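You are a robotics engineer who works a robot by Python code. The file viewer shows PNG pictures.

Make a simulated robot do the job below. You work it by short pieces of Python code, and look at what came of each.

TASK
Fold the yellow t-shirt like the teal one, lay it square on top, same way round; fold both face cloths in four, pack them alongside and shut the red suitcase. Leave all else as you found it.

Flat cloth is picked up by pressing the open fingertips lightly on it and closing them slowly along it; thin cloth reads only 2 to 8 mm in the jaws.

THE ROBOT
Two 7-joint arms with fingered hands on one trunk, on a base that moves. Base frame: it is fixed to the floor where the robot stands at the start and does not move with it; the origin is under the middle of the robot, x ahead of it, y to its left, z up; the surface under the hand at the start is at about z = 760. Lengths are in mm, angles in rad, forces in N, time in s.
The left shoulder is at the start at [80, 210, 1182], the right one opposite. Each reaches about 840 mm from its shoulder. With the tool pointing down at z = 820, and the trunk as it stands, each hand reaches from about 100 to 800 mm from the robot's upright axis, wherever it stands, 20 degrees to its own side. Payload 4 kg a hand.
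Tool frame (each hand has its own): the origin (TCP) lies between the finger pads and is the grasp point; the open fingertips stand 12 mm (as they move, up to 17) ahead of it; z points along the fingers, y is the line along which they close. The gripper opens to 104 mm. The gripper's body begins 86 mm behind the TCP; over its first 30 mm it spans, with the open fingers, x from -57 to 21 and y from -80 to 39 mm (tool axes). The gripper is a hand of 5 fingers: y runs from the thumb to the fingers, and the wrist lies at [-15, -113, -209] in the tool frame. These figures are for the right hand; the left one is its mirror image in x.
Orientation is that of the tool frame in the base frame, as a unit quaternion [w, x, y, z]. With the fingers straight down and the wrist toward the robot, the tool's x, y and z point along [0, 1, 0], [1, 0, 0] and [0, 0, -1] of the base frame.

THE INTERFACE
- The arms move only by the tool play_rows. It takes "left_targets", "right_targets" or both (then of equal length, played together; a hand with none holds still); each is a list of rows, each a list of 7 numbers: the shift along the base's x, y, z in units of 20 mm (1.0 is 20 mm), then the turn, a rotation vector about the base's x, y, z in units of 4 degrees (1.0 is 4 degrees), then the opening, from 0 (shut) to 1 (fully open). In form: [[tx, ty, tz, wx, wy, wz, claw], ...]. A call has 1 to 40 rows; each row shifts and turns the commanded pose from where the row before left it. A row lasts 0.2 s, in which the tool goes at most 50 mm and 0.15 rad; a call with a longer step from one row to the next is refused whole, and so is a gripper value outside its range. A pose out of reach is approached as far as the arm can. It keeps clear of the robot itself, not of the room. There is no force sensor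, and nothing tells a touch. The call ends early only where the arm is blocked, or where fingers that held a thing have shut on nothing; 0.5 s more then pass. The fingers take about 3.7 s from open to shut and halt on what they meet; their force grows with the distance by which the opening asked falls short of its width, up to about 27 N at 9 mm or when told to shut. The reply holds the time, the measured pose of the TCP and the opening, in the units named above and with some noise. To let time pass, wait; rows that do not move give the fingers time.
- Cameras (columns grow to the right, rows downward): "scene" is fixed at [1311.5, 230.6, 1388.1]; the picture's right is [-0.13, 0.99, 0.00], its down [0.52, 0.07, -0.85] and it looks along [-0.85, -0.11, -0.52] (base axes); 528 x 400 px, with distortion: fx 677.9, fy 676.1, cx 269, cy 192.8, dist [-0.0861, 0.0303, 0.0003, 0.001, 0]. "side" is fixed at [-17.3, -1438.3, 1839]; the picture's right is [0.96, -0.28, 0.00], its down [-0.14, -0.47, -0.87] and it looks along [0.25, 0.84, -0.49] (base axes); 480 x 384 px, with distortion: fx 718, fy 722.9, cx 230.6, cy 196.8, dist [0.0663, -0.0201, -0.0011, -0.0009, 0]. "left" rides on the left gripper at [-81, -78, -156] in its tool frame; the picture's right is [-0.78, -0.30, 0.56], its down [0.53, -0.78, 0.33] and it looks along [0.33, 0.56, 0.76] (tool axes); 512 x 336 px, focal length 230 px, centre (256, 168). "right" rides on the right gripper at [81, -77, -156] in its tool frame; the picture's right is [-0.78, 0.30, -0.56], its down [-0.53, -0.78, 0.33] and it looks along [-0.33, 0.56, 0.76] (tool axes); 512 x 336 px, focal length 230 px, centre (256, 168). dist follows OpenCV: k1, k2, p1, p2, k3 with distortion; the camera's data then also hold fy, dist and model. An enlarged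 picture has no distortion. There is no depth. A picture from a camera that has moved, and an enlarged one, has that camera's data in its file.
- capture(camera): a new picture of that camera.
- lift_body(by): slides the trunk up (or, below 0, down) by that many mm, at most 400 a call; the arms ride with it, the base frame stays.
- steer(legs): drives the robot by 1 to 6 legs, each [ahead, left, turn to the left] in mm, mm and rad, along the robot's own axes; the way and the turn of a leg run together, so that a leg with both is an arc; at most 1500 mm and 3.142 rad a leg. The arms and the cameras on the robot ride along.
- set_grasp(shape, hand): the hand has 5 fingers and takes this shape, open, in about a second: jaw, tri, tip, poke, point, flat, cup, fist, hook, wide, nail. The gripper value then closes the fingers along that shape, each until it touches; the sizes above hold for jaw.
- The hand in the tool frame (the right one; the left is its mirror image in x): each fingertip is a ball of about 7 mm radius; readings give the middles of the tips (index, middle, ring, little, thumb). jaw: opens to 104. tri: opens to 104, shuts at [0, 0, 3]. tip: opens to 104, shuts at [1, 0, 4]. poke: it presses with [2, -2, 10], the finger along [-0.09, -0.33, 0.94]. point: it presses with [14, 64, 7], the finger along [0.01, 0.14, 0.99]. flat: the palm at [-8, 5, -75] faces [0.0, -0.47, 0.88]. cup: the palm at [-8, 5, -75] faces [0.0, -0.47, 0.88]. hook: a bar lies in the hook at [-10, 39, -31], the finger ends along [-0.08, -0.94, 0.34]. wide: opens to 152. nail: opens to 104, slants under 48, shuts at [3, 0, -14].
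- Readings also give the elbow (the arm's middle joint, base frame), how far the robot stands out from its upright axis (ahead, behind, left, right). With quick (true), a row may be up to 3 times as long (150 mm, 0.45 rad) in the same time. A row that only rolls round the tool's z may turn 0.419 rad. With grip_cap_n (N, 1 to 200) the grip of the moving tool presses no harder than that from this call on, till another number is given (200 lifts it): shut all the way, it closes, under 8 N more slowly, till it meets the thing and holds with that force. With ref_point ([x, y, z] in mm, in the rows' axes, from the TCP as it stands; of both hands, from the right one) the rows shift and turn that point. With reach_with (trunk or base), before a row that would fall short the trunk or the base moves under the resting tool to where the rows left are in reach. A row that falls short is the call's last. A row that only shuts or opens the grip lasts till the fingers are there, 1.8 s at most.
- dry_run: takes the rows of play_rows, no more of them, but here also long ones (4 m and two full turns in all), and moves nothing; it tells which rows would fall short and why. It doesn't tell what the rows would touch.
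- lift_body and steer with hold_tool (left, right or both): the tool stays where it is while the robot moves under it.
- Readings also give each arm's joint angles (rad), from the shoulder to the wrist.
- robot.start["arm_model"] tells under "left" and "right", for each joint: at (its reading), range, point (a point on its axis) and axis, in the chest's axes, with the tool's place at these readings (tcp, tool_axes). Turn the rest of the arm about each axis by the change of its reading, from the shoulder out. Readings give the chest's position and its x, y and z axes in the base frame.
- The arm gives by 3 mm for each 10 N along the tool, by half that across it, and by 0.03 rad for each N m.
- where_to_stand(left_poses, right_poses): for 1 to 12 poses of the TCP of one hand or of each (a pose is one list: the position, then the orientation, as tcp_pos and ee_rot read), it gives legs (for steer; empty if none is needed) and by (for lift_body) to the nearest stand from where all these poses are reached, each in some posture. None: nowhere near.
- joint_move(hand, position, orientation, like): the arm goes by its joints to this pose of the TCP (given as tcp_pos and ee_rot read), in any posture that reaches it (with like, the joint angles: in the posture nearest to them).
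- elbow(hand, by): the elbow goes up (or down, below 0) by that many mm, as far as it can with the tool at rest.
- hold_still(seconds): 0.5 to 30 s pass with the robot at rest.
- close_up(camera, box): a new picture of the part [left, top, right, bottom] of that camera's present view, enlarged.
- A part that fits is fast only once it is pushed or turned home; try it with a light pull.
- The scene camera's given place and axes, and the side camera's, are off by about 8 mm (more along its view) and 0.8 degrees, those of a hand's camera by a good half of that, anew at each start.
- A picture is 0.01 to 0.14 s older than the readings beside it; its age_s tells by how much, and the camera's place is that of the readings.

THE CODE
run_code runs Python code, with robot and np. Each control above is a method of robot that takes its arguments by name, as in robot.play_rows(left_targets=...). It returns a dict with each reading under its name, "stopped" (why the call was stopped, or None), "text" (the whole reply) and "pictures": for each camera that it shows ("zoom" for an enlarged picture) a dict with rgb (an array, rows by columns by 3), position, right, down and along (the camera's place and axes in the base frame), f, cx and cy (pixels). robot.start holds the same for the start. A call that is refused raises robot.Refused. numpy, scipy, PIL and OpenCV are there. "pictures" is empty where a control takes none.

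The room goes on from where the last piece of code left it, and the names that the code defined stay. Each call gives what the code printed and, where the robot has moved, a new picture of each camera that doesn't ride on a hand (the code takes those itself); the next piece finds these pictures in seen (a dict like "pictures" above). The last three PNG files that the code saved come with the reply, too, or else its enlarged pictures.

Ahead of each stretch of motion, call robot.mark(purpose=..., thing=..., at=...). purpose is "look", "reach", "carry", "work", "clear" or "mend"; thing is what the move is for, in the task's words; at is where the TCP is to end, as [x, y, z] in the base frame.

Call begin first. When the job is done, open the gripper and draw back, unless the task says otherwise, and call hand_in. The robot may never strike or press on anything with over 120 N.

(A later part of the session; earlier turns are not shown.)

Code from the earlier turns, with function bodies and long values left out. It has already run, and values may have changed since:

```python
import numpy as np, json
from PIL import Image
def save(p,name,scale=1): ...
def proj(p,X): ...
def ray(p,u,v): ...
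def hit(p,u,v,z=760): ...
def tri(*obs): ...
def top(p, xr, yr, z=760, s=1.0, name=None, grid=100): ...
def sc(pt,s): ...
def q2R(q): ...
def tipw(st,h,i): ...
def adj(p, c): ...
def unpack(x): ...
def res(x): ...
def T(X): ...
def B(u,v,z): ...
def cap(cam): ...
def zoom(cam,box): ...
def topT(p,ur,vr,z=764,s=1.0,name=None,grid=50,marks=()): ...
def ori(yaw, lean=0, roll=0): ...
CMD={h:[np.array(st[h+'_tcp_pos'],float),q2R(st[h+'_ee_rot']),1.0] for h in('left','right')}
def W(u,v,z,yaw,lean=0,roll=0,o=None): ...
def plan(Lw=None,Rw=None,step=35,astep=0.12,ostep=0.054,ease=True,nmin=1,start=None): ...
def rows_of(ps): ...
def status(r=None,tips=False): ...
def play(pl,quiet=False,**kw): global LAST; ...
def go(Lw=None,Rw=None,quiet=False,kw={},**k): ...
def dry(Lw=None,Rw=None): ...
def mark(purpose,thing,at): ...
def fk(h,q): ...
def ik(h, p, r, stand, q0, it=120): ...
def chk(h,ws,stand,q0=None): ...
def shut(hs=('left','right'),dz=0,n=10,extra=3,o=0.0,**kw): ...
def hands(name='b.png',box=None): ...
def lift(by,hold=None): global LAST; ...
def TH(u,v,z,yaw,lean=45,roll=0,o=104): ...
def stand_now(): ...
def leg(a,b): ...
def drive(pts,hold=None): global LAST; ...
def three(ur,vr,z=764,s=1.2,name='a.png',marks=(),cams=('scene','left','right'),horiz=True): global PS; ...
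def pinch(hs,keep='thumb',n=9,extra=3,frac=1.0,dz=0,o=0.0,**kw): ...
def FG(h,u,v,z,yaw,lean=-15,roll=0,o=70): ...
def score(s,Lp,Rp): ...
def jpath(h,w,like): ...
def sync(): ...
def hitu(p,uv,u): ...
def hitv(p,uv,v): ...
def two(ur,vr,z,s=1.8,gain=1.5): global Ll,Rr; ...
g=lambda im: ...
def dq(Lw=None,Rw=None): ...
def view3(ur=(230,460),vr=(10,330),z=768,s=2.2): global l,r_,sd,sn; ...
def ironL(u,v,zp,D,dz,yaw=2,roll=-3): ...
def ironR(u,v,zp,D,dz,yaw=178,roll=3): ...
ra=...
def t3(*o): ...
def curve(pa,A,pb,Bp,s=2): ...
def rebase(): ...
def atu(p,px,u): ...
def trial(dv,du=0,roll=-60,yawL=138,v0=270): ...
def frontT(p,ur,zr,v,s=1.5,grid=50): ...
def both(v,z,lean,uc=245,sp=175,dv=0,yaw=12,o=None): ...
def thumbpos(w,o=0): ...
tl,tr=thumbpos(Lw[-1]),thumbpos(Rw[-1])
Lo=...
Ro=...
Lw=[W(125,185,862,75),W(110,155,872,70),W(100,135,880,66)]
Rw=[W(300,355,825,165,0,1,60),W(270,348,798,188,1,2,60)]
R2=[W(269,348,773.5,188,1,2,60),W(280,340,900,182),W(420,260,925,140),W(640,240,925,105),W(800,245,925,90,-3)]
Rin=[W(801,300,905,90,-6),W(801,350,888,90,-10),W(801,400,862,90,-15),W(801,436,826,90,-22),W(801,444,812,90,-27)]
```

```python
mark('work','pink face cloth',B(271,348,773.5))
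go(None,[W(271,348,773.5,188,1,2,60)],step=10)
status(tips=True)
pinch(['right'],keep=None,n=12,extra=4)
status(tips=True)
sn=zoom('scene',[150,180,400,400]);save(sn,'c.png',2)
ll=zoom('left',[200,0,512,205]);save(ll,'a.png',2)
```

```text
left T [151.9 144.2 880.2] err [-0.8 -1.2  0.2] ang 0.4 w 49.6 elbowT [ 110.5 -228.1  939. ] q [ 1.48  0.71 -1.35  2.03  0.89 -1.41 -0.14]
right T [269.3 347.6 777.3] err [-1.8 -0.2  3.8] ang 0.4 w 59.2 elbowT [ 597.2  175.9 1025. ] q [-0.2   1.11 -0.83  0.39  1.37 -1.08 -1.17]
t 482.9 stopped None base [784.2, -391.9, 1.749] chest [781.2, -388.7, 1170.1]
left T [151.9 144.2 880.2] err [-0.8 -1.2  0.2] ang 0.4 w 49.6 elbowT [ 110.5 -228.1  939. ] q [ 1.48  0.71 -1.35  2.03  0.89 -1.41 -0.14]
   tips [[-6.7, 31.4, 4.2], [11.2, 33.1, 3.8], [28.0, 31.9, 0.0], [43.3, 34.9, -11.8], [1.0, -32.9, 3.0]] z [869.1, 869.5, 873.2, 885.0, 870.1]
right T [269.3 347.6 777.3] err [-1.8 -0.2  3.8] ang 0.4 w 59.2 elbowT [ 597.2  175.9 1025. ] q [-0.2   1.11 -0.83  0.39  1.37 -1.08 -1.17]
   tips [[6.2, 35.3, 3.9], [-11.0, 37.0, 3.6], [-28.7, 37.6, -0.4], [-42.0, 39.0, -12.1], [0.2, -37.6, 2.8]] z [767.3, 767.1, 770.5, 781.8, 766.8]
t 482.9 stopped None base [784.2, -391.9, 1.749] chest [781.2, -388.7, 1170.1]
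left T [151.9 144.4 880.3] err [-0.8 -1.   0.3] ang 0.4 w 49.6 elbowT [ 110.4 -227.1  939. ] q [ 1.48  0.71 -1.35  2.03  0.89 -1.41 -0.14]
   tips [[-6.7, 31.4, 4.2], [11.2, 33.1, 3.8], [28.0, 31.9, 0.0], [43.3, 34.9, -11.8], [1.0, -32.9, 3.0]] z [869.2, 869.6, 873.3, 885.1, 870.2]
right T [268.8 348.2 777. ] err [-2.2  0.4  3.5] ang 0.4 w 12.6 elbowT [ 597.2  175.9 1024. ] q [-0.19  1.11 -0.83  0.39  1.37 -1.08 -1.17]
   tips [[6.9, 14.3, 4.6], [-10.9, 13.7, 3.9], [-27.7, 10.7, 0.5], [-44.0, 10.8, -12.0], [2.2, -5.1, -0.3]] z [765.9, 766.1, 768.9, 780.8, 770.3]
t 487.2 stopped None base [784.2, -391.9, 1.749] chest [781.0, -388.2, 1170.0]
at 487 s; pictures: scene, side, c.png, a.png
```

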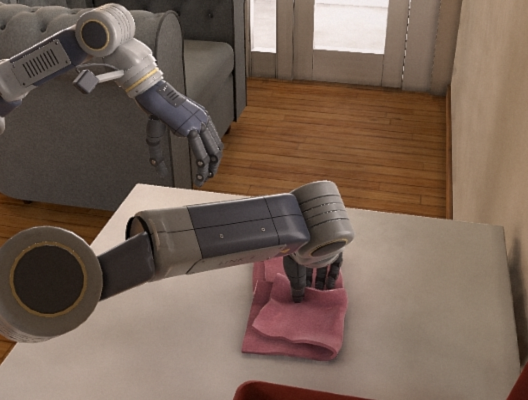

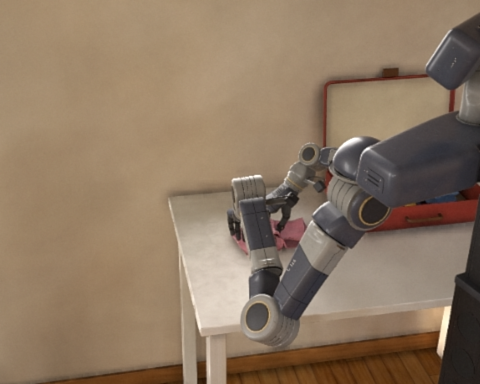

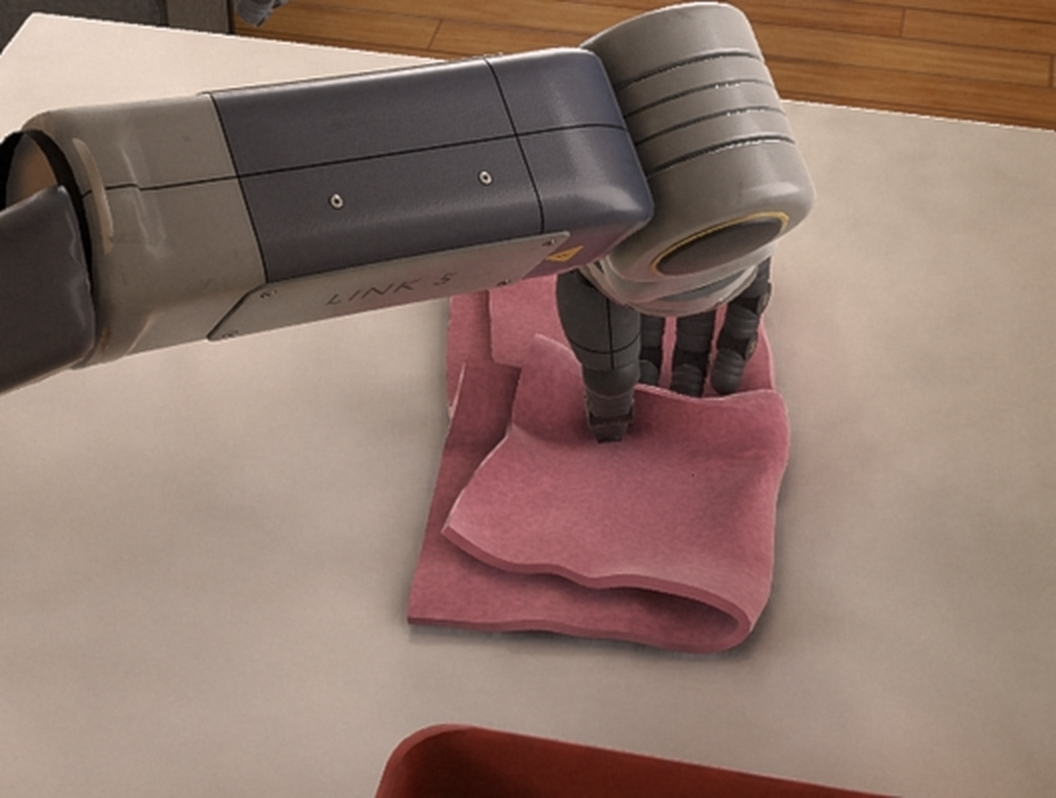

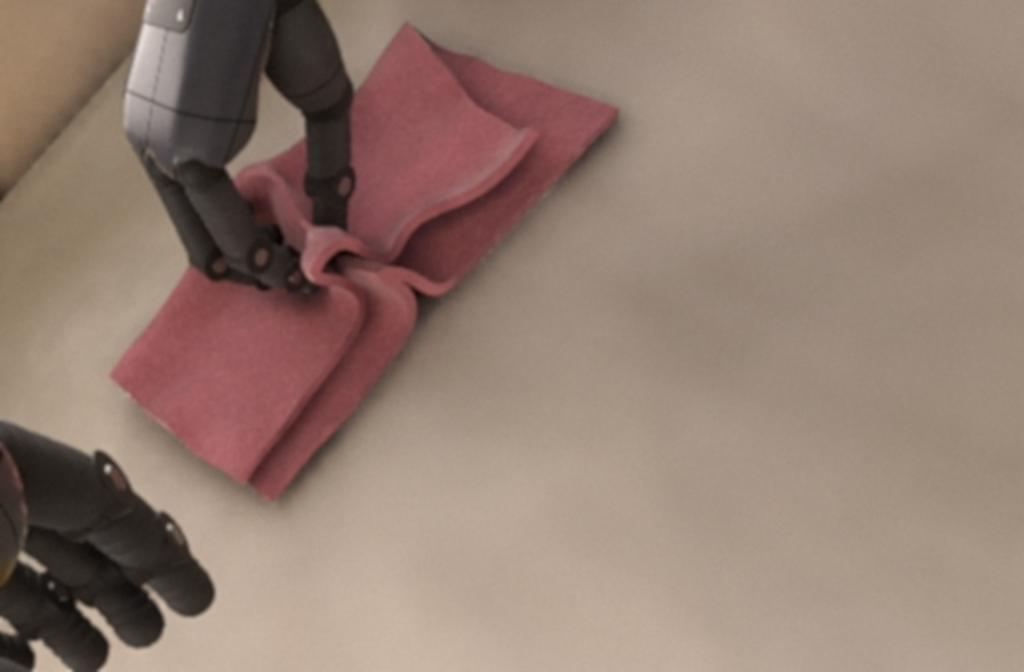

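```python
mark('carry','pink face cloth',B(801,444,812))
Rw=[W(271,348,805,188,1,2),W(278,340,895,184),W(385,250,925,135)]
R2=[W(620,222,928,105),W(801,240,928,90,-3)]
if dq(None,Rw+R2+Rin):
    go(None,Rw,step=25,astep=0.1)
    sn=zoom('scene',[60,130,360,400]);save(sn,'c.png',2)
    ll=cap('left');rr=cap('right');Image.fromarray(np.vstack([ll['rgb'],rr['rgb']])).resize((896,1176),Image.LANCZOS).save('a.png')
```

```text
every row is in reach
left T [152.  144.7 880.1] err [-0.7 -0.7  0.1] ang 0.4 w 49.6 elbowT [ 109.4 -227.2  939. ] q [ 1.47  0.71 -1.35  2.03  0.9  -1.41 -0.14]
right T [384.1 249.8 926.4] err [-0.9 -0.2  1.4] ang 0.2 w 7.0 elbowT [733.6 165.7 981. ] q [ 0.33  0.92 -1.13  1.83  0.58 -1.55  0.57]
t 490.9 stopped None base [784.2, -391.9, 1.749] chest [781.4, -388.1, 1169.7]
at 492 s; pictures: scene, side, c.png, a.png
```

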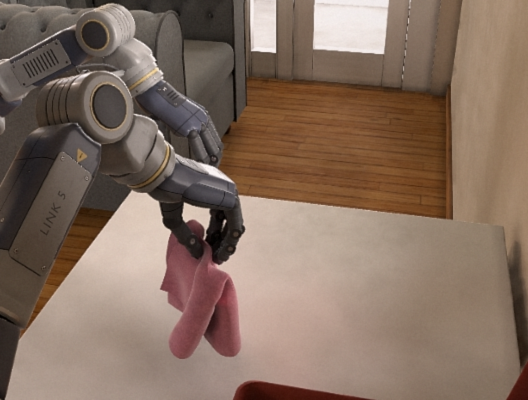

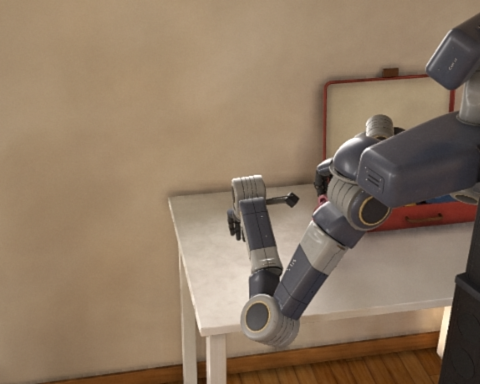

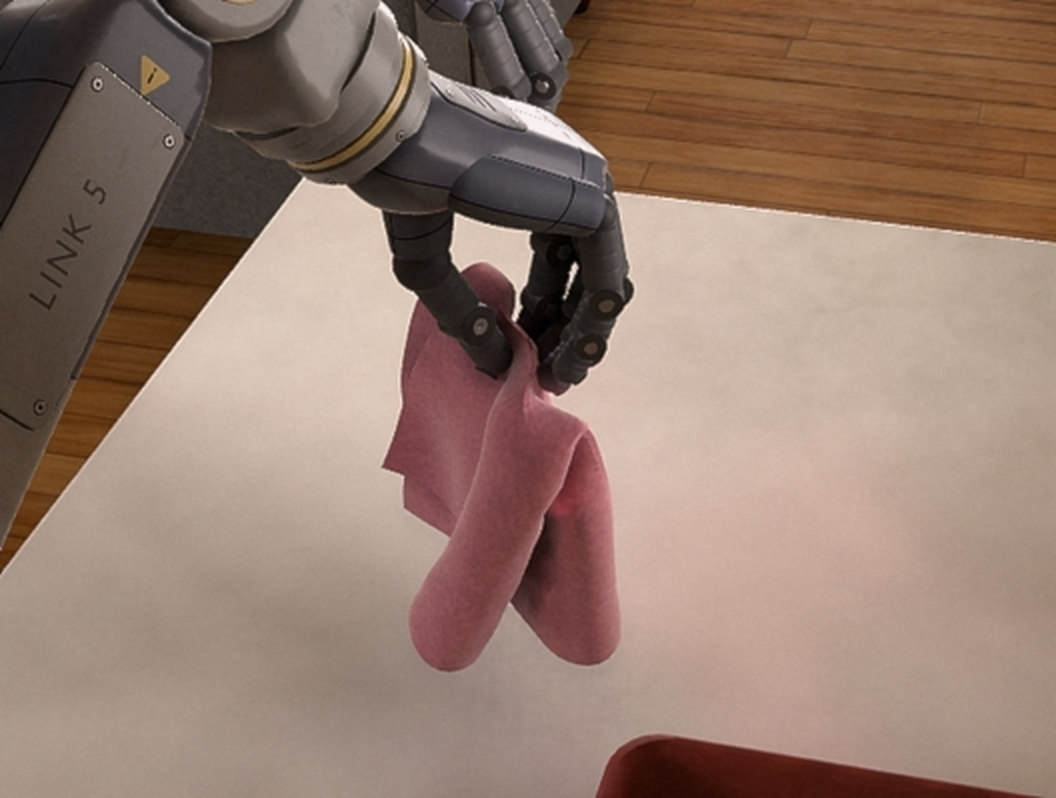

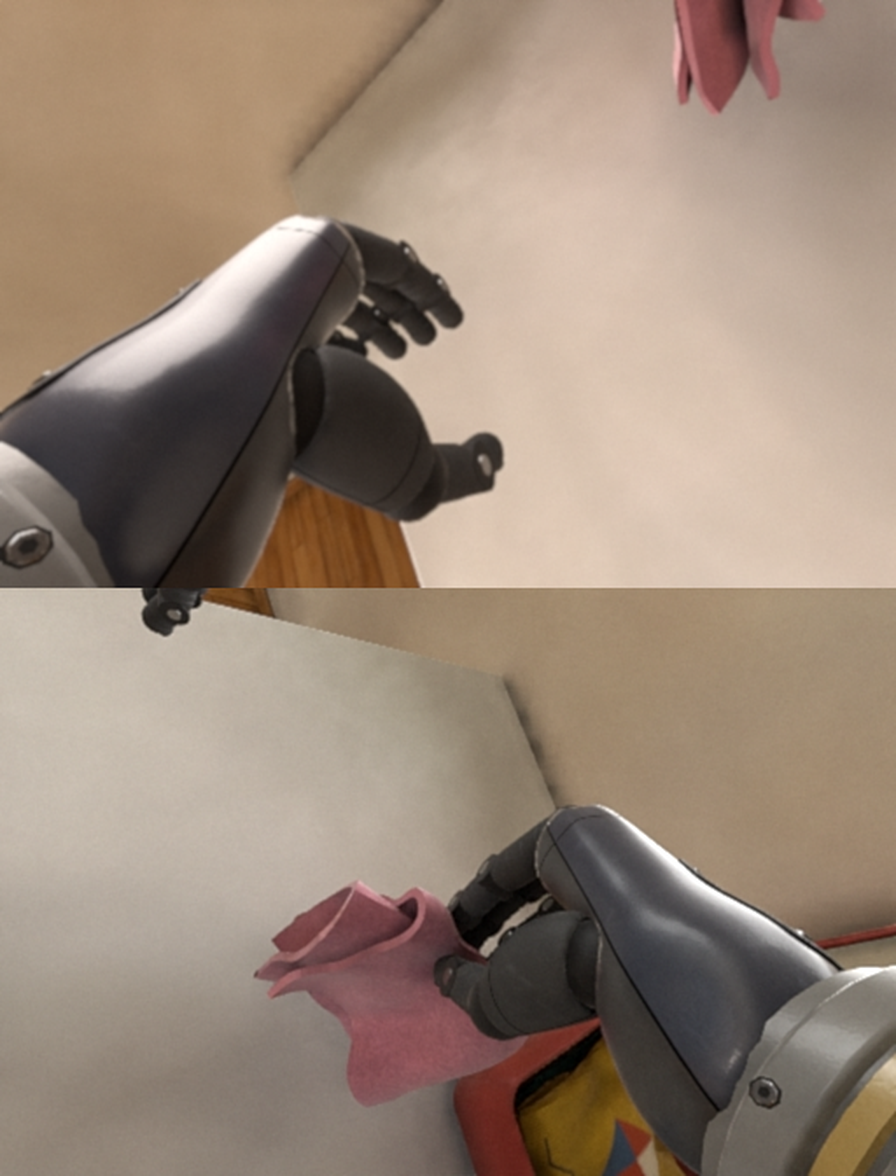

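```python
Rin=[W(806,300,908,90,-6),W(806,350,890,90,-10),W(806,402,864,90,-16),W(806,440,832,90,-23),W(806,458,819,90,-27)]
R2=[W(620,222,928,105),W(800,240,928,90,-3)]
if dq(None,R2+Rin):
    a=plan(None,R2,step=40)['right']
    b=plan(None,Rin,step=18,start={'right':a[-1]})['right']
    play({'right':a[:-1]+b})
    rr=cap('right');save(rr,'b.png',2)
    sd=zoom('side',[370,160,480,248]);save(sd,'a.png',2)
```

```text
every row is in reach
left T [153.  144.8 880.5] err [ 0.3 -0.7  0.5] ang 0.3 w 49.6 elbowT [ 110.5 -228.1  940. ] q [ 1.48  0.7  -1.35  2.03  0.89 -1.41 -0.14]
right T [805.5 457.3 819.8] err [-0.5 -0.7  0.8] ang 0.4 w 4.0 elbowT [ 854.4  150.2 1029. ] q [ 0.82  1.12 -0.96  0.79  0.82 -1.44  0.06]
t 499.0 stopped None base [784.2, -391.9, 1.749] chest [782.6, -387.8, 1170.6]
at 499 s; pictures: scene, side, b.png, a.png
```

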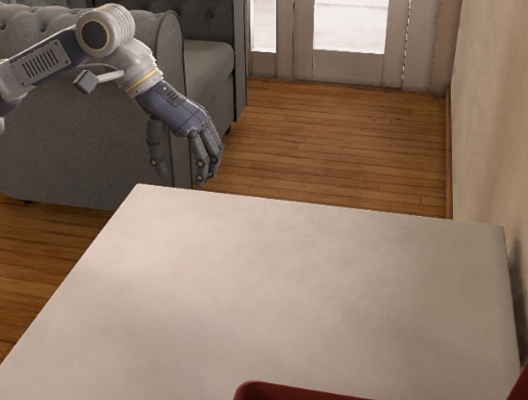

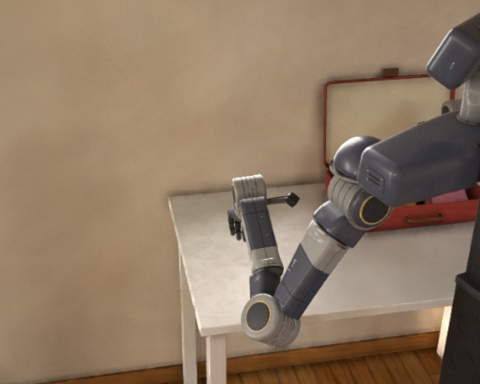

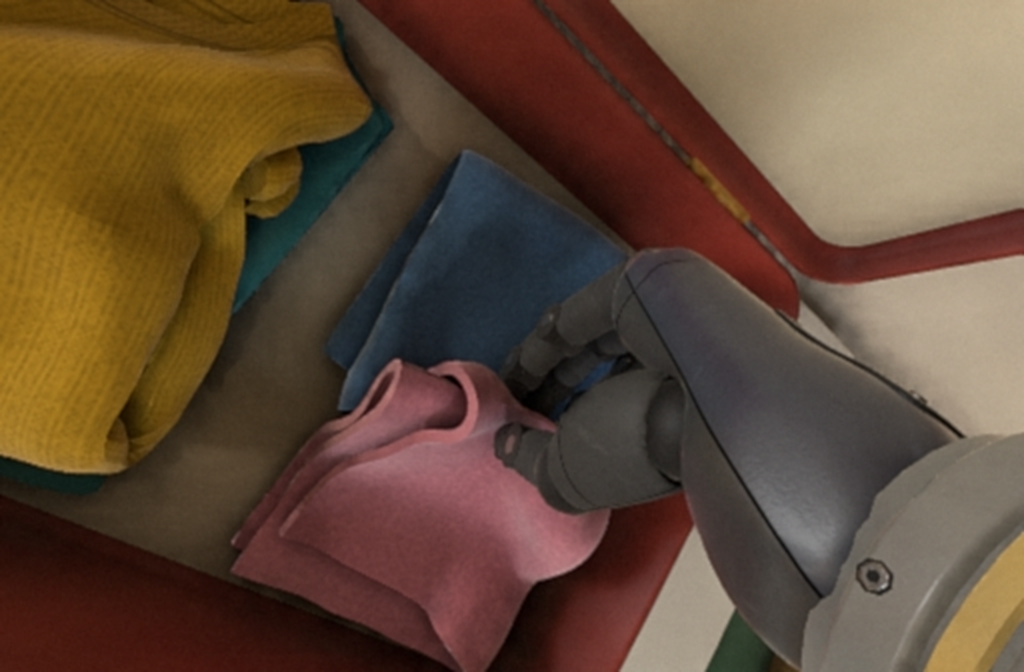

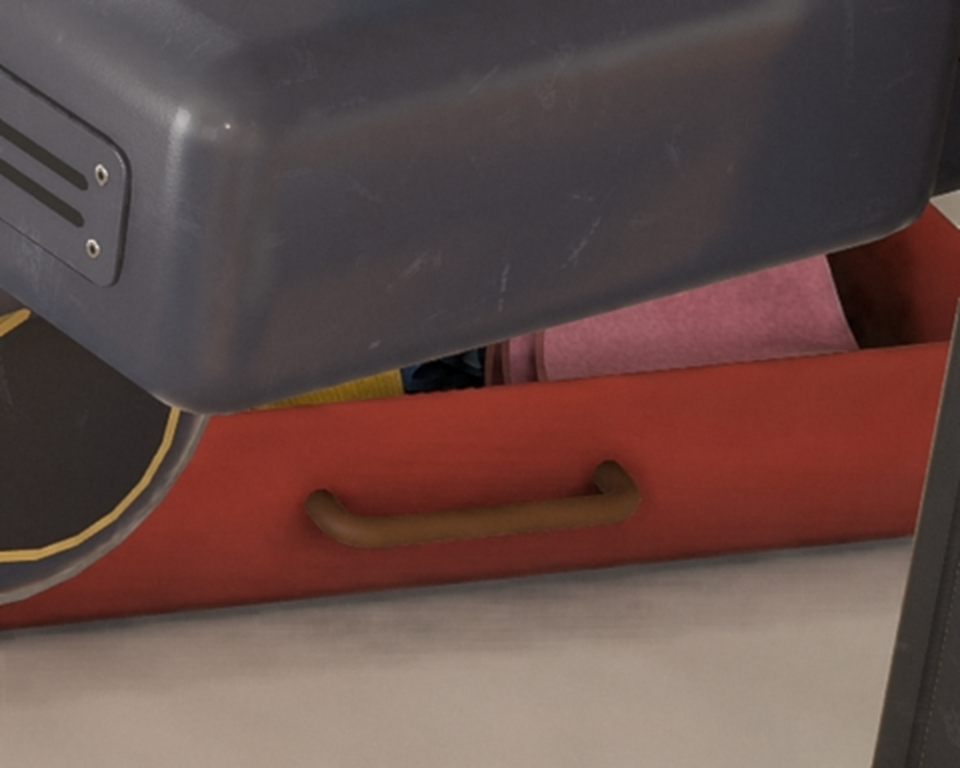

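```python
mark('clear','pink face cloth',B(800,440,900))
Rw=[W(806,463,815,90,-27,0,0),W(806,465,816,90,-27,0,40),W(806,478,824,90,-20,0,48),W(806,492,852,90,-8,0,50),W(800,440,905,90,-8,0,50)]
if dq(None,Rw):
    go(None,Rw,step=14)
    rr=cap('right');save(rr,'b.png',2)
    zr=zoom('right',[90,130,330,336]);save(zr,'c.png',2)
    Image.fromarray(np.clip(1.5*np.hstack([topT(rr,(680,920),(310,610),s=2.2,z=z) for z in (770,795)]).astype(float),0,255).astype(np.uint8)).save('a.png')
```

```text
every row is in reach
left T [152.9 144.8 880.4] err [ 0.2 -0.7  0.4] ang 0.3 w 49.6 elbowT [ 110.5 -228.1  940. ] q [ 1.48  0.7  -1.35  2.03  0.89 -1.41 -0.14]
right T [799.5 439.6 905.4] err [-0.6 -0.4  0.4] ang 0.3 w 48.6 elbowT [ 896.7   91.6 1006. ] q [ 1.09  1.03 -0.98  1.38  0.75 -1.46  0.22]
t 504.2 stopped None base [784.2, -391.9, 1.749] chest [782.7, -388.2, 1170.6]
at 504 s; pictures: scene, side, b.png, c.png, a.png
```

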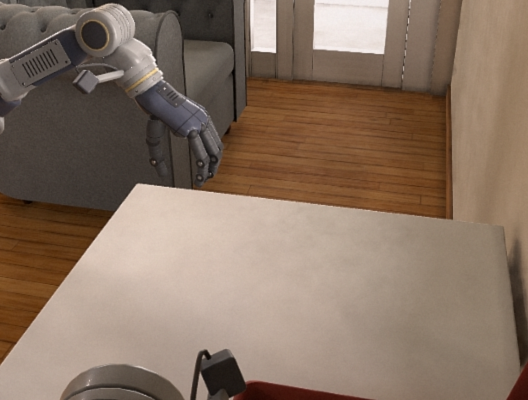

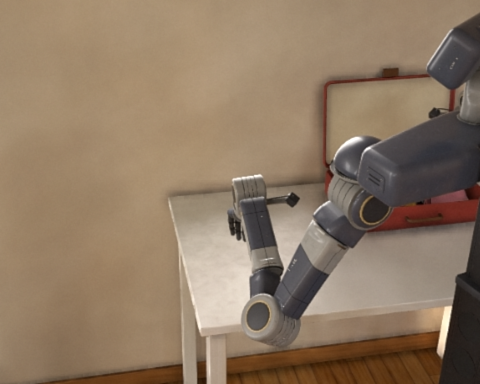

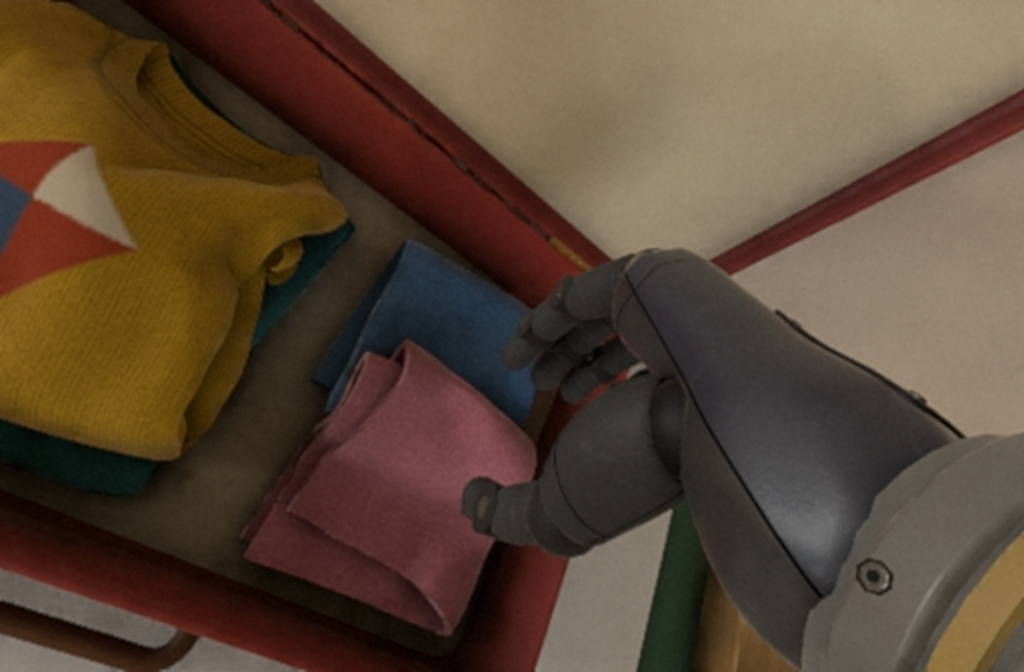

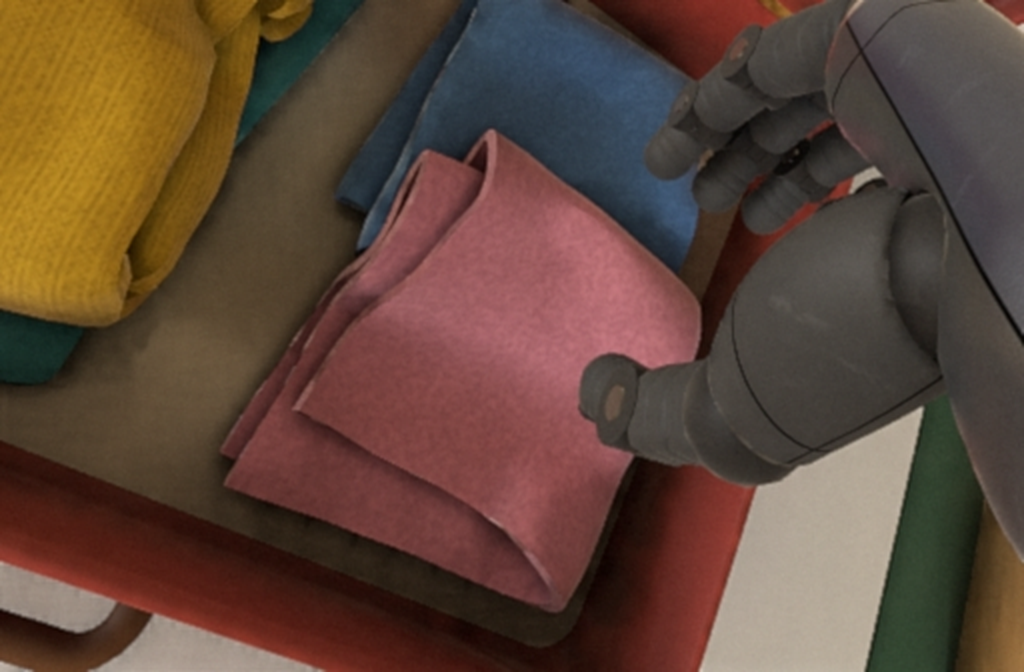

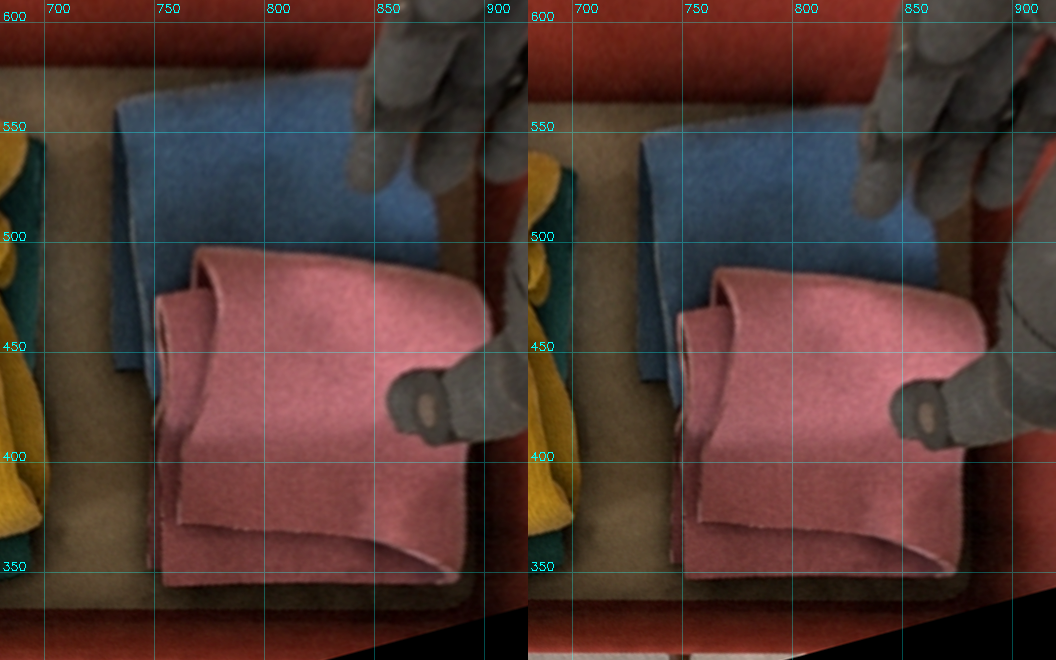

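```python
sd=zoom('side',[390,160,480,232]);save(sd,'a.png',2)
zy=zoom('right',[0,0,240,260]);save(zy,'b.png',2)
print(T(rr['position']))
```

```text
[ 719.6  382.8 1072.2]
at 504 s; pictures: a.png, b.png
```

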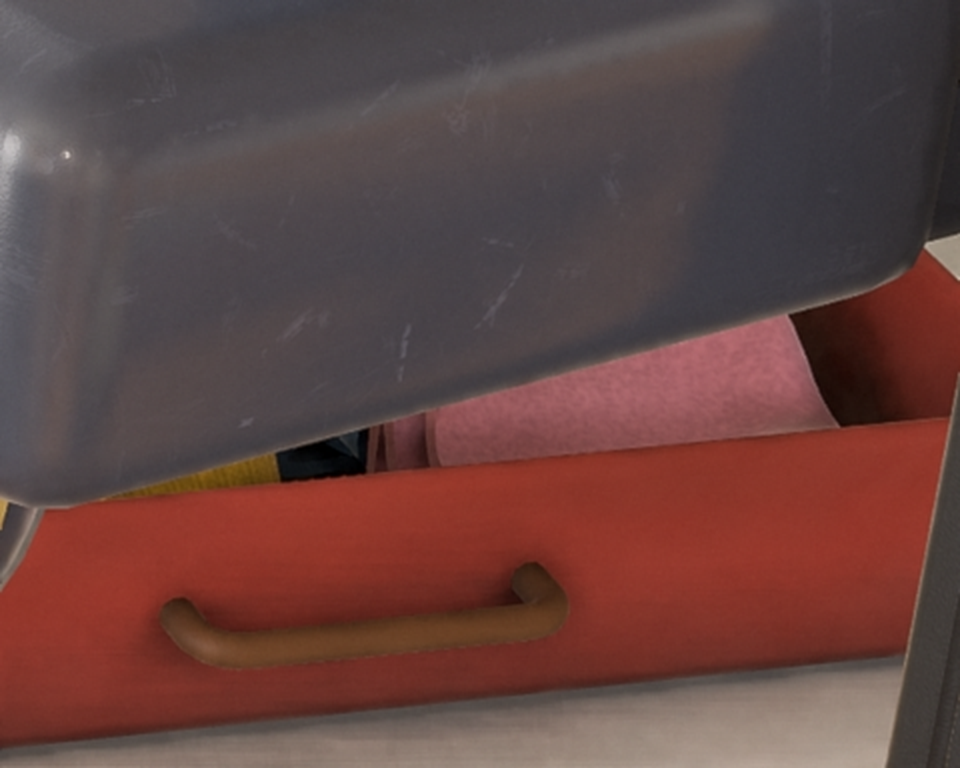

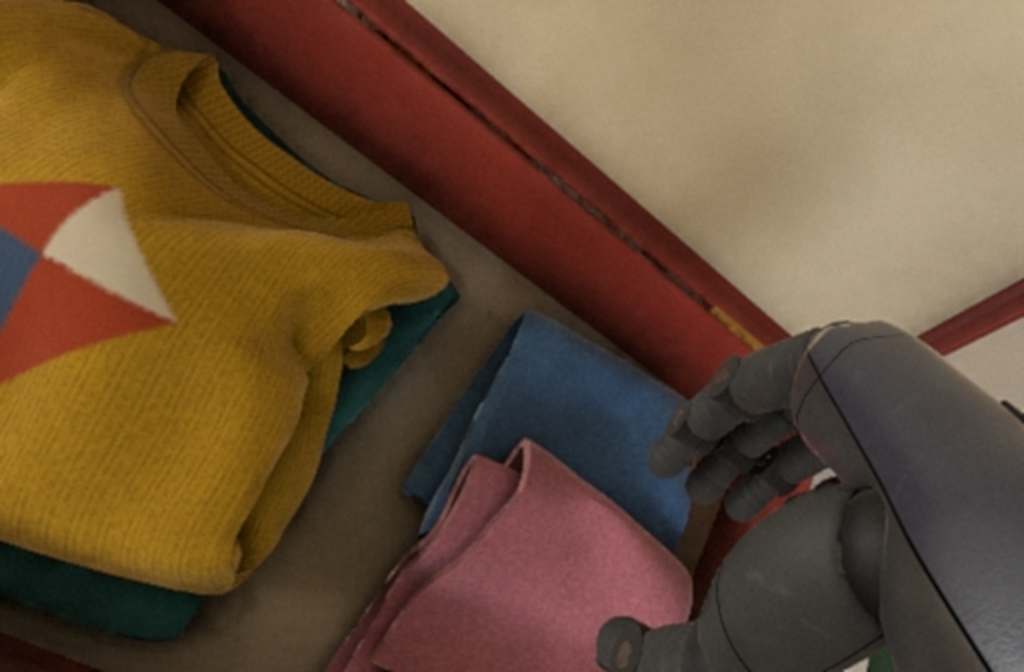

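```python
for nm,a,b in (('kite right',(620,474),(175,320)),('kite top',(572.5,508),(119,189)),('kite centre',(575.5,469.5),(45,256)),('collar tip R',(655,564),(410,205)),('collar tip L',(559,566),(213,57)),('shoulder R',(693,541),(448,283)),('fold R',(700,378),(225,592))):
    X,e=tri((ra,*proj(ra,B(*a,785))),(zy,*sc(b,2)));print(nm,T(X),np.round(e,1))
print(T(ra['position']))
```

```text
kite right [639.3 441.3 833.6] [0.2 0.2]
kite top [600.3 469.8 832.8] [0.5 0.5]
kite centre [602.2 438.3 832.5] [0.3 0.3]
collar tip R [657.2 560.7 788.3] [1.3 1.3]
collar tip L [562.9 560.1 790.8] [0.3 0.3]
shoulder R [694.  536.  790.5] [0.3 0.3]
fold R [700.6 373.7 798.2] [0.7 0.7]
[ 727.   290.8 1057. ]
at 504 s; pictures: none, as the robot has not moved
```

```python
mark('work','pink face cloth',B(803,400,790))
r=robot.set_grasp(shape='flat',hand='right');LAST=r;CMD['right'][2]=1.0
status(r,tips=True)
print(r['text'][:700])
rr2=cap('right');save(rr2,'b.png',2)
```

```text
left T [153.  144.8 880.5] err [ 0.3 -0.7  0.5] ang 0.3 w 49.6 elbowT [ 110.5 -228.1  940. ] q [ 1.48  0.7  -1.35  2.03  0.89 -1.41 -0.14]
   tips [[-6.7, 31.4, 4.2], [11.2, 33.1, 3.8], [28.0, 31.9, 0.0], [43.3, 34.9, -11.8], [1.0, -32.9, 3.0]] z [869.4, 869.8, 873.6, 885.4, 870.4]
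right T [799.3 440.  905.6] err [-0.7  0.   0.6] ang 0.3 w 96.0 elbowT [ 896.6   92.6 1006. ] q [ 1.09  1.03 -0.98  1.38  0.75 -1.46  0.22]
   tips [[11.4, 93.5, -22.9], [-10.5, 103.1, -17.3], [-31.9, 89.4, -17.2], [-54.2, 72.2, -32.6], [45.1, 54.9, -45.1]] z [908.4, 901.6, 903.4, 921.0, 935.6]
t 505.1 stopped None base [784.2, -391.9, 1.749] chest [782.7, -388.1, 1170.6]
time: 505.1
left_tcp_pos: [447.8, -17.2, 880.5]
left_ee_rot: [0.0, 0.118, 0.993, 0.001]
left_gripper_width: 49.6
left_shape: jaw
left_fingertips: [[-6.7, 31.4, 4.2], [11.2, 33.1, 3.8], [28.0, 31.9, 0.0], [43.3, 34.9, -11.8], [1.0, -32.9, 3.0]]
left_joint angles: [1.475, 0.705, -1.354, 2.028, 0.894, -1.407, -0.145]
left_elbow: [373.0, -385.0, 940.0]
right_tcp_pos: [1117.4, 220.5, 905.6]
right_ee_rot: [-0.002, 0.041, 0.997, -0.069]
right_gripper_width: 96.0
right_shape: flat
right_fingertips: [[11.4, 93.5, -22.9], [-10.5, 103.1, -17.3], [-31.9, 89.4, -17.2], [-54.2, 72.2, -32.6], [45.1, 54.9, -45.1]]
right_joint angles: [1.093, 1.028, -0.979, 1.382, 0.754, -1.456, 0.225]
right_elbow: [1184.0,
at 505 s; pictures: scene, side, b.png
```

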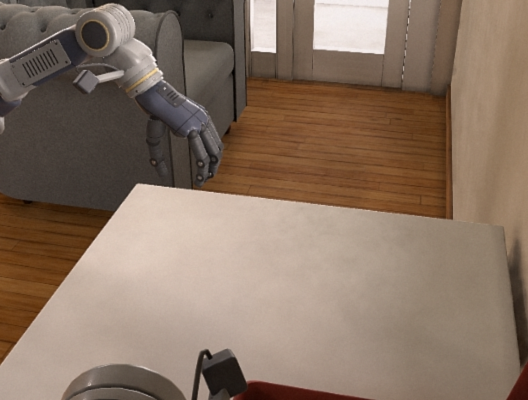

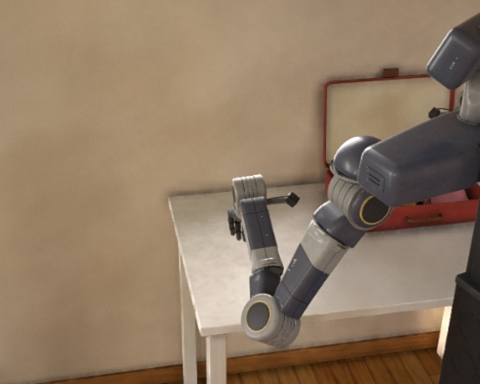

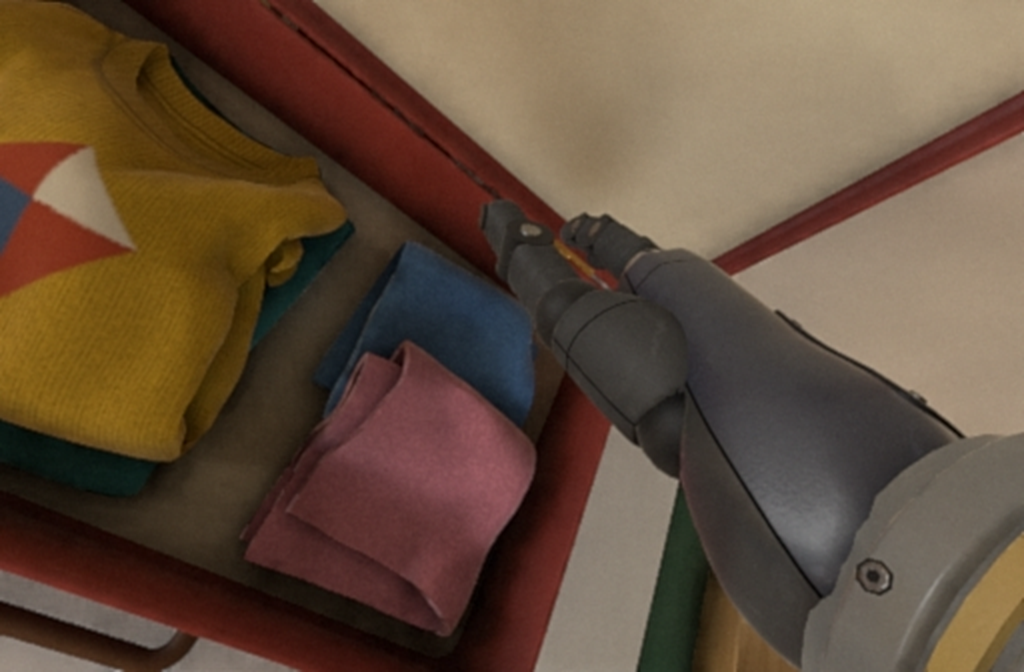

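```python
R1_=[W(802,390,845,90,5),W(803,378,800,90,8),W(803,378,774,90,8)]
R2_=[W(803,378,810,92,8),W(740,400,845,125,16),W(640,422,820,168,24)]
R3_=[W(635,424,785,168,24),W(635,424,752,168,24)]
if dq(None,R1_+R2_+R3_):
    go(None,R1_,step=16);status(tips=True)
    go(None,R2_,step=30)
    mark('work','yellow t-shirt',R3_[-1][0])
    re=cap('right');save(re,'b.png',2)
    sd=zoom('side',[330,130,480,250]);save(sd,'a.png',2)
```

```text
every row is in reach
left T [152.7 144.7 880.5] err [ 0.  -0.8  0.5] ang 0.3 w 49.6 elbowT [ 109.4 -227.2  940. ] q [ 1.47  0.71 -1.35  2.03  0.89 -1.41 -0.14]
right T [802.1 377.  774.3] err [-1.  -0.9  0.3] ang 0.4 w 0.0 elbowT [820.3 -56.6 894. ] q [ 1.6   0.42 -1.26  1.64  0.43 -0.97 -0.03]
t 507.9 stopped None base [784.2, -391.9, 1.749] chest [782.5, -388.7, 1170.2]
left T [152.7 144.7 880.5] err [ 0.  -0.8  0.5] ang 0.3 w 49.6 elbowT [ 109.4 -227.2  940. ] q [ 1.47  0.71 -1.35  2.03  0.89 -1.41 -0.14]
   tips [[-6.7, 31.4, 4.2], [11.2, 33.1, 3.8], [28.0, 31.9, 0.0], [43.3, 34.9, -11.8], [1.0, -32.9, 3.0]] z [869.4, 869.8, 873.6, 885.4, 870.4]
right T [802.1 377.  774.3] err [-1.  -0.9  0.3] ang 0.4 w 0.0 elbowT [820.3 -56.6 894. ] q [ 1.6   0.42 -1.26  1.64  0.43 -0.97 -0.03]
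   tips [[11.5, 96.0, -24.7], [-10.4, 105.0, -19.1], [-32.4, 97.5, -23.4], [-54.4, 75.2, -36.2], [38.8, 56.3, -47.0]] z [804.6, 800.3, 803.6, 813.3, 821.4]
t 507.9 stopped None base [784.2, -391.9, 1.749] chest [782.5, -388.7, 1170.2]
left T [152.9 144.8 880.5] err [ 0.2 -0.7  0.5] ang 0.3 w 49.6 elbowT [ 109.4 -227.2  939. ] q [ 1.48  0.71 -1.35  2.03  0.9  -1.41 -0.14]
right T [638.9 421.5 820.3] err [-1.1 -0.4  0.3] ang 0.4 w 0.0 elbowT [859.1  96.4 972. ] q [ 0.96  0.88 -1.03  0.92  1.8  -1.31 -1.51]
t 511.5 stopped None base [784.2, -391.9, 1.749] chest [782.5, -388.0, 1169.8]
at 511 s; pictures: scene, side, b.png, a.png
```

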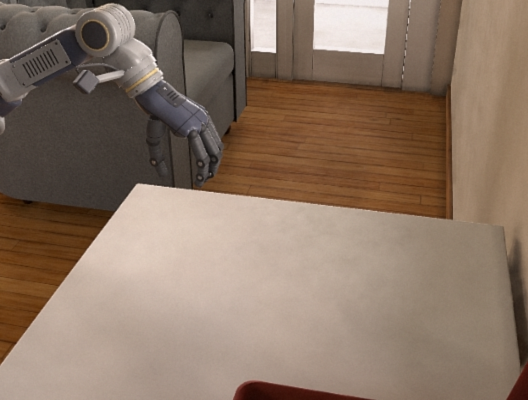

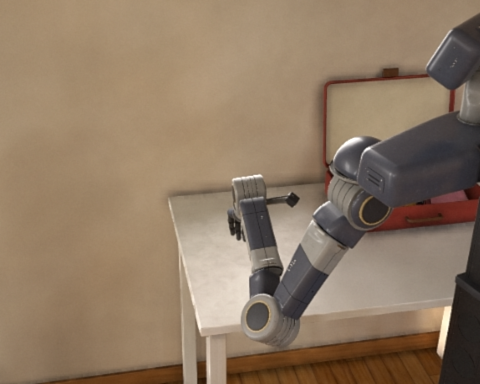

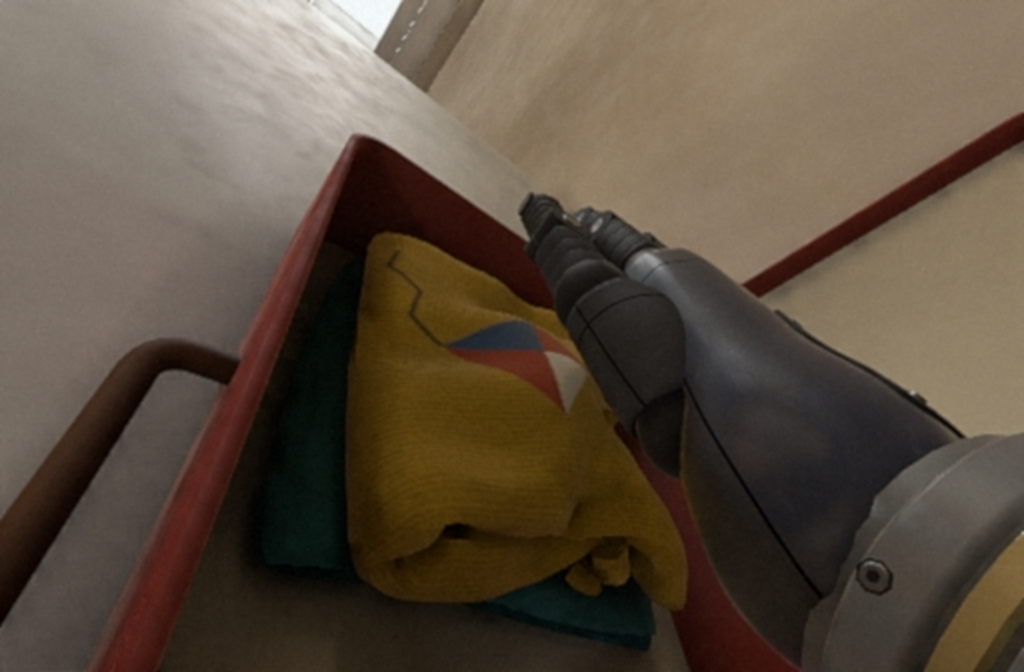

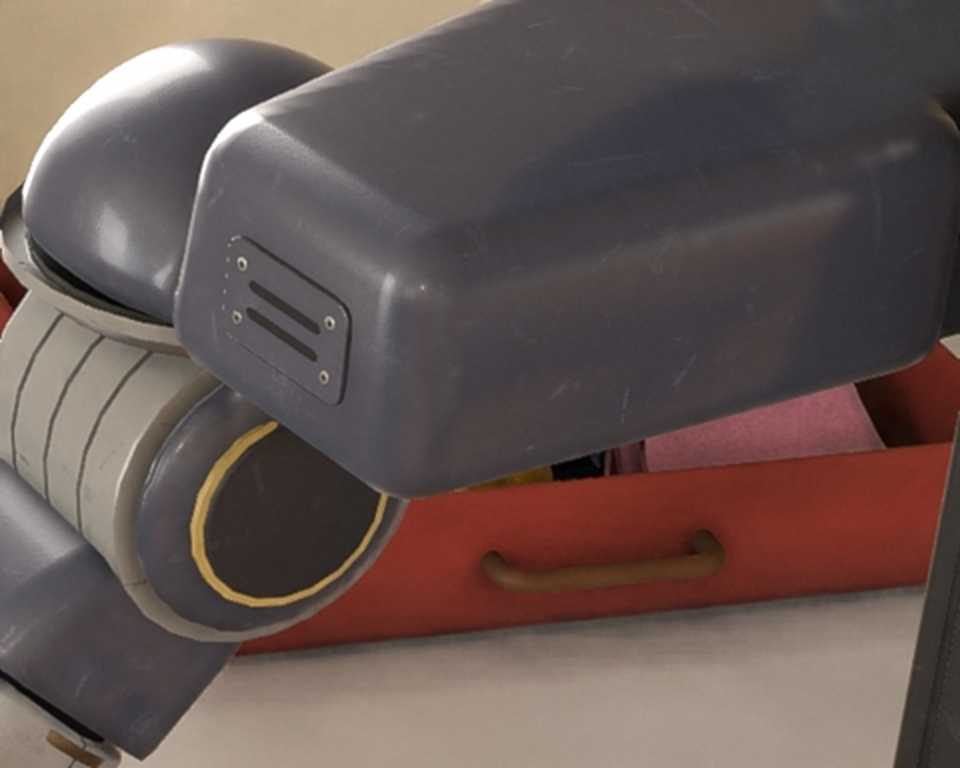

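```python
R3_=[W(637,420,785,170,21),W(636,418,762,170,20),W(636,417,753,170,20)]
if dq(None,R3_):
    go(None,R3_,step=9);status(tips=True)
    re2=cap('right');save(re2,'b.png',2);print(T(re2['position']))
```

```text
every row is in reach
left T [152.8 144.6 880.5] err [ 0.1 -0.9  0.5] ang 0.3 w 49.6 elbowT [ 109.4 -227.2  939. ] q [ 1.47  0.71 -1.35  2.03  0.9  -1.41 -0.14]
right T [635.3 416.5 753.8] err [-0.7 -0.4  0.8] ang 0.5 w 0.0 elbowT [842.5 103.  965. ] q [ 0.88  0.85 -1.06  0.76  1.78 -1.26 -1.65]
t 513.7 stopped None base [784.2, -391.9, 1.749] chest [782.4, -388.3, 1169.8]
left T [152.8 144.6 880.5] err [ 0.1 -0.9  0.5] ang 0.3 w 49.6 elbowT [ 109.4 -227.2  939. ] q [ 1.47  0.71 -1.35  2.03  0.9  -1.41 -0.14]
   tips [[-6.7, 31.4, 4.2], [11.2, 33.1, 3.8], [28.0, 31.9, 0.0], [43.3, 34.9, -11.8], [1.0, -32.9, 3.0]] z [869.4, 869.8, 873.6, 885.4, 870.4]
right T [635.3 416.5 753.8] err [-0.7 -0.4  0.8] ang 0.5 w 0.0 elbowT [842.5 103.  965. ] q [ 0.88  0.85 -1.06  0.76  1.78 -1.26 -1.65]
   tips [[11.5, 96.0, -24.7], [-10.8, 105.6, -19.4], [-32.4, 97.5, -23.4], [-54.9, 76.2, -37.6], [39.6, 57.3, -47.6]] z [803.1, 801.7, 802.8, 808.9, 811.0]
t 513.7 stopped None base [784.2, -391.9, 1.749] chest [782.4, -388.3, 1169.8]
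[748.9 314.4 873.7]
at 514 s; pictures: scene, side, b.png
```

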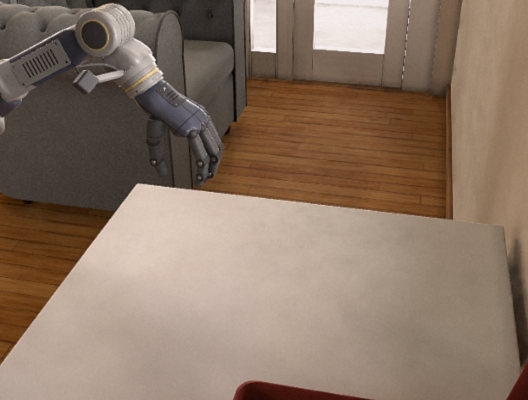

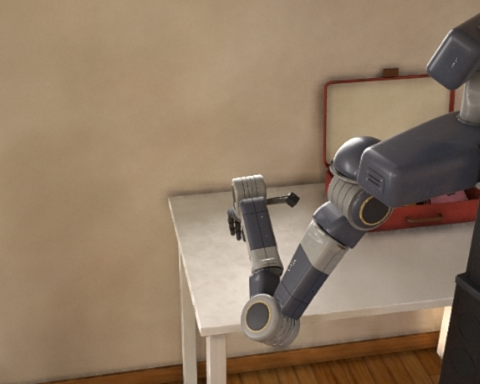

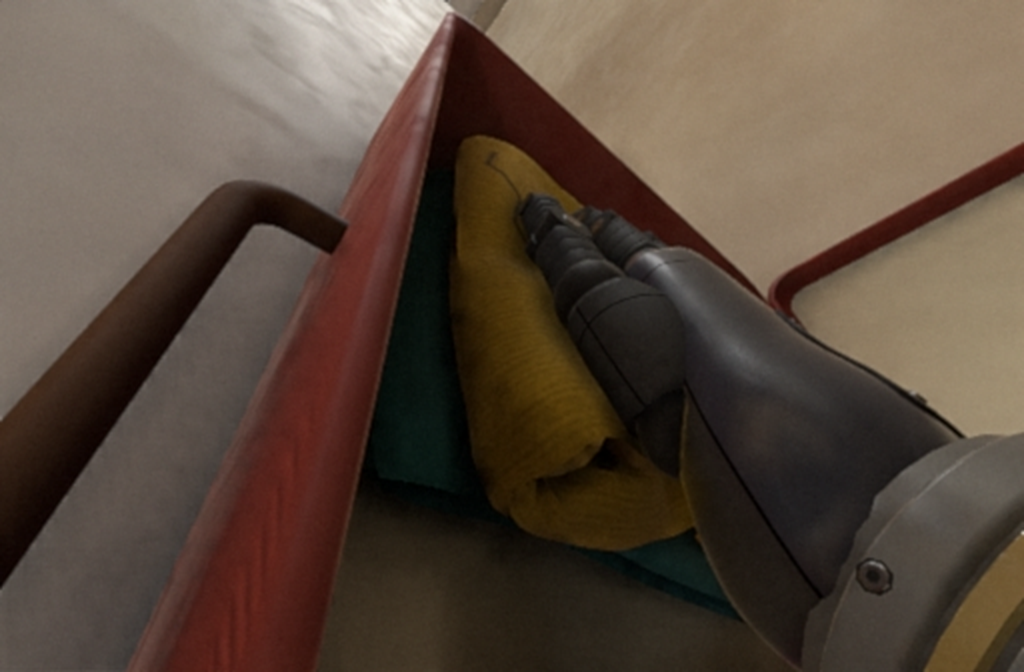

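```python
Rw=[W(638,417,785,170,20),W(690,408,825,165,14)]
if dq(None,Rw):
    go(None,Rw,step=18)
    re3=cap('right');save(re3,'b.png',2)
    Image.fromarray(np.clip(1.6*np.hstack([topT(p,(480,740),(310,610),s=1.9,z=805) for p in (re,re3)]).astype(float),0,255).astype(np.uint8)).save('a.png');print(T(re['position']),T(re3['position']))
```

```text
every row is in reach
left T [152.9 144.9 880.4] err [ 0.2 -0.6  0.4] ang 0.3 w 49.6 elbowT [ 110.4 -227.1  939. ] q [ 1.48  0.71 -1.35  2.03  0.89 -1.41 -0.14]
right T [689.5 407.8 825.2] err [-0.5 -0.2  0.2] ang 0.5 w 0.0 elbowT [886.6  80.7 985. ] q [ 1.09  0.93 -1.12  1.06  1.67 -1.32 -1.35]
t 515.8 stopped None base [784.2, -391.9, 1.749] chest [782.6, -388.1, 1170.3]
[757.3 315.4 931.6] [781.3 300.6 958.3]
at 516 s; pictures: scene, side, b.png, a.png
```

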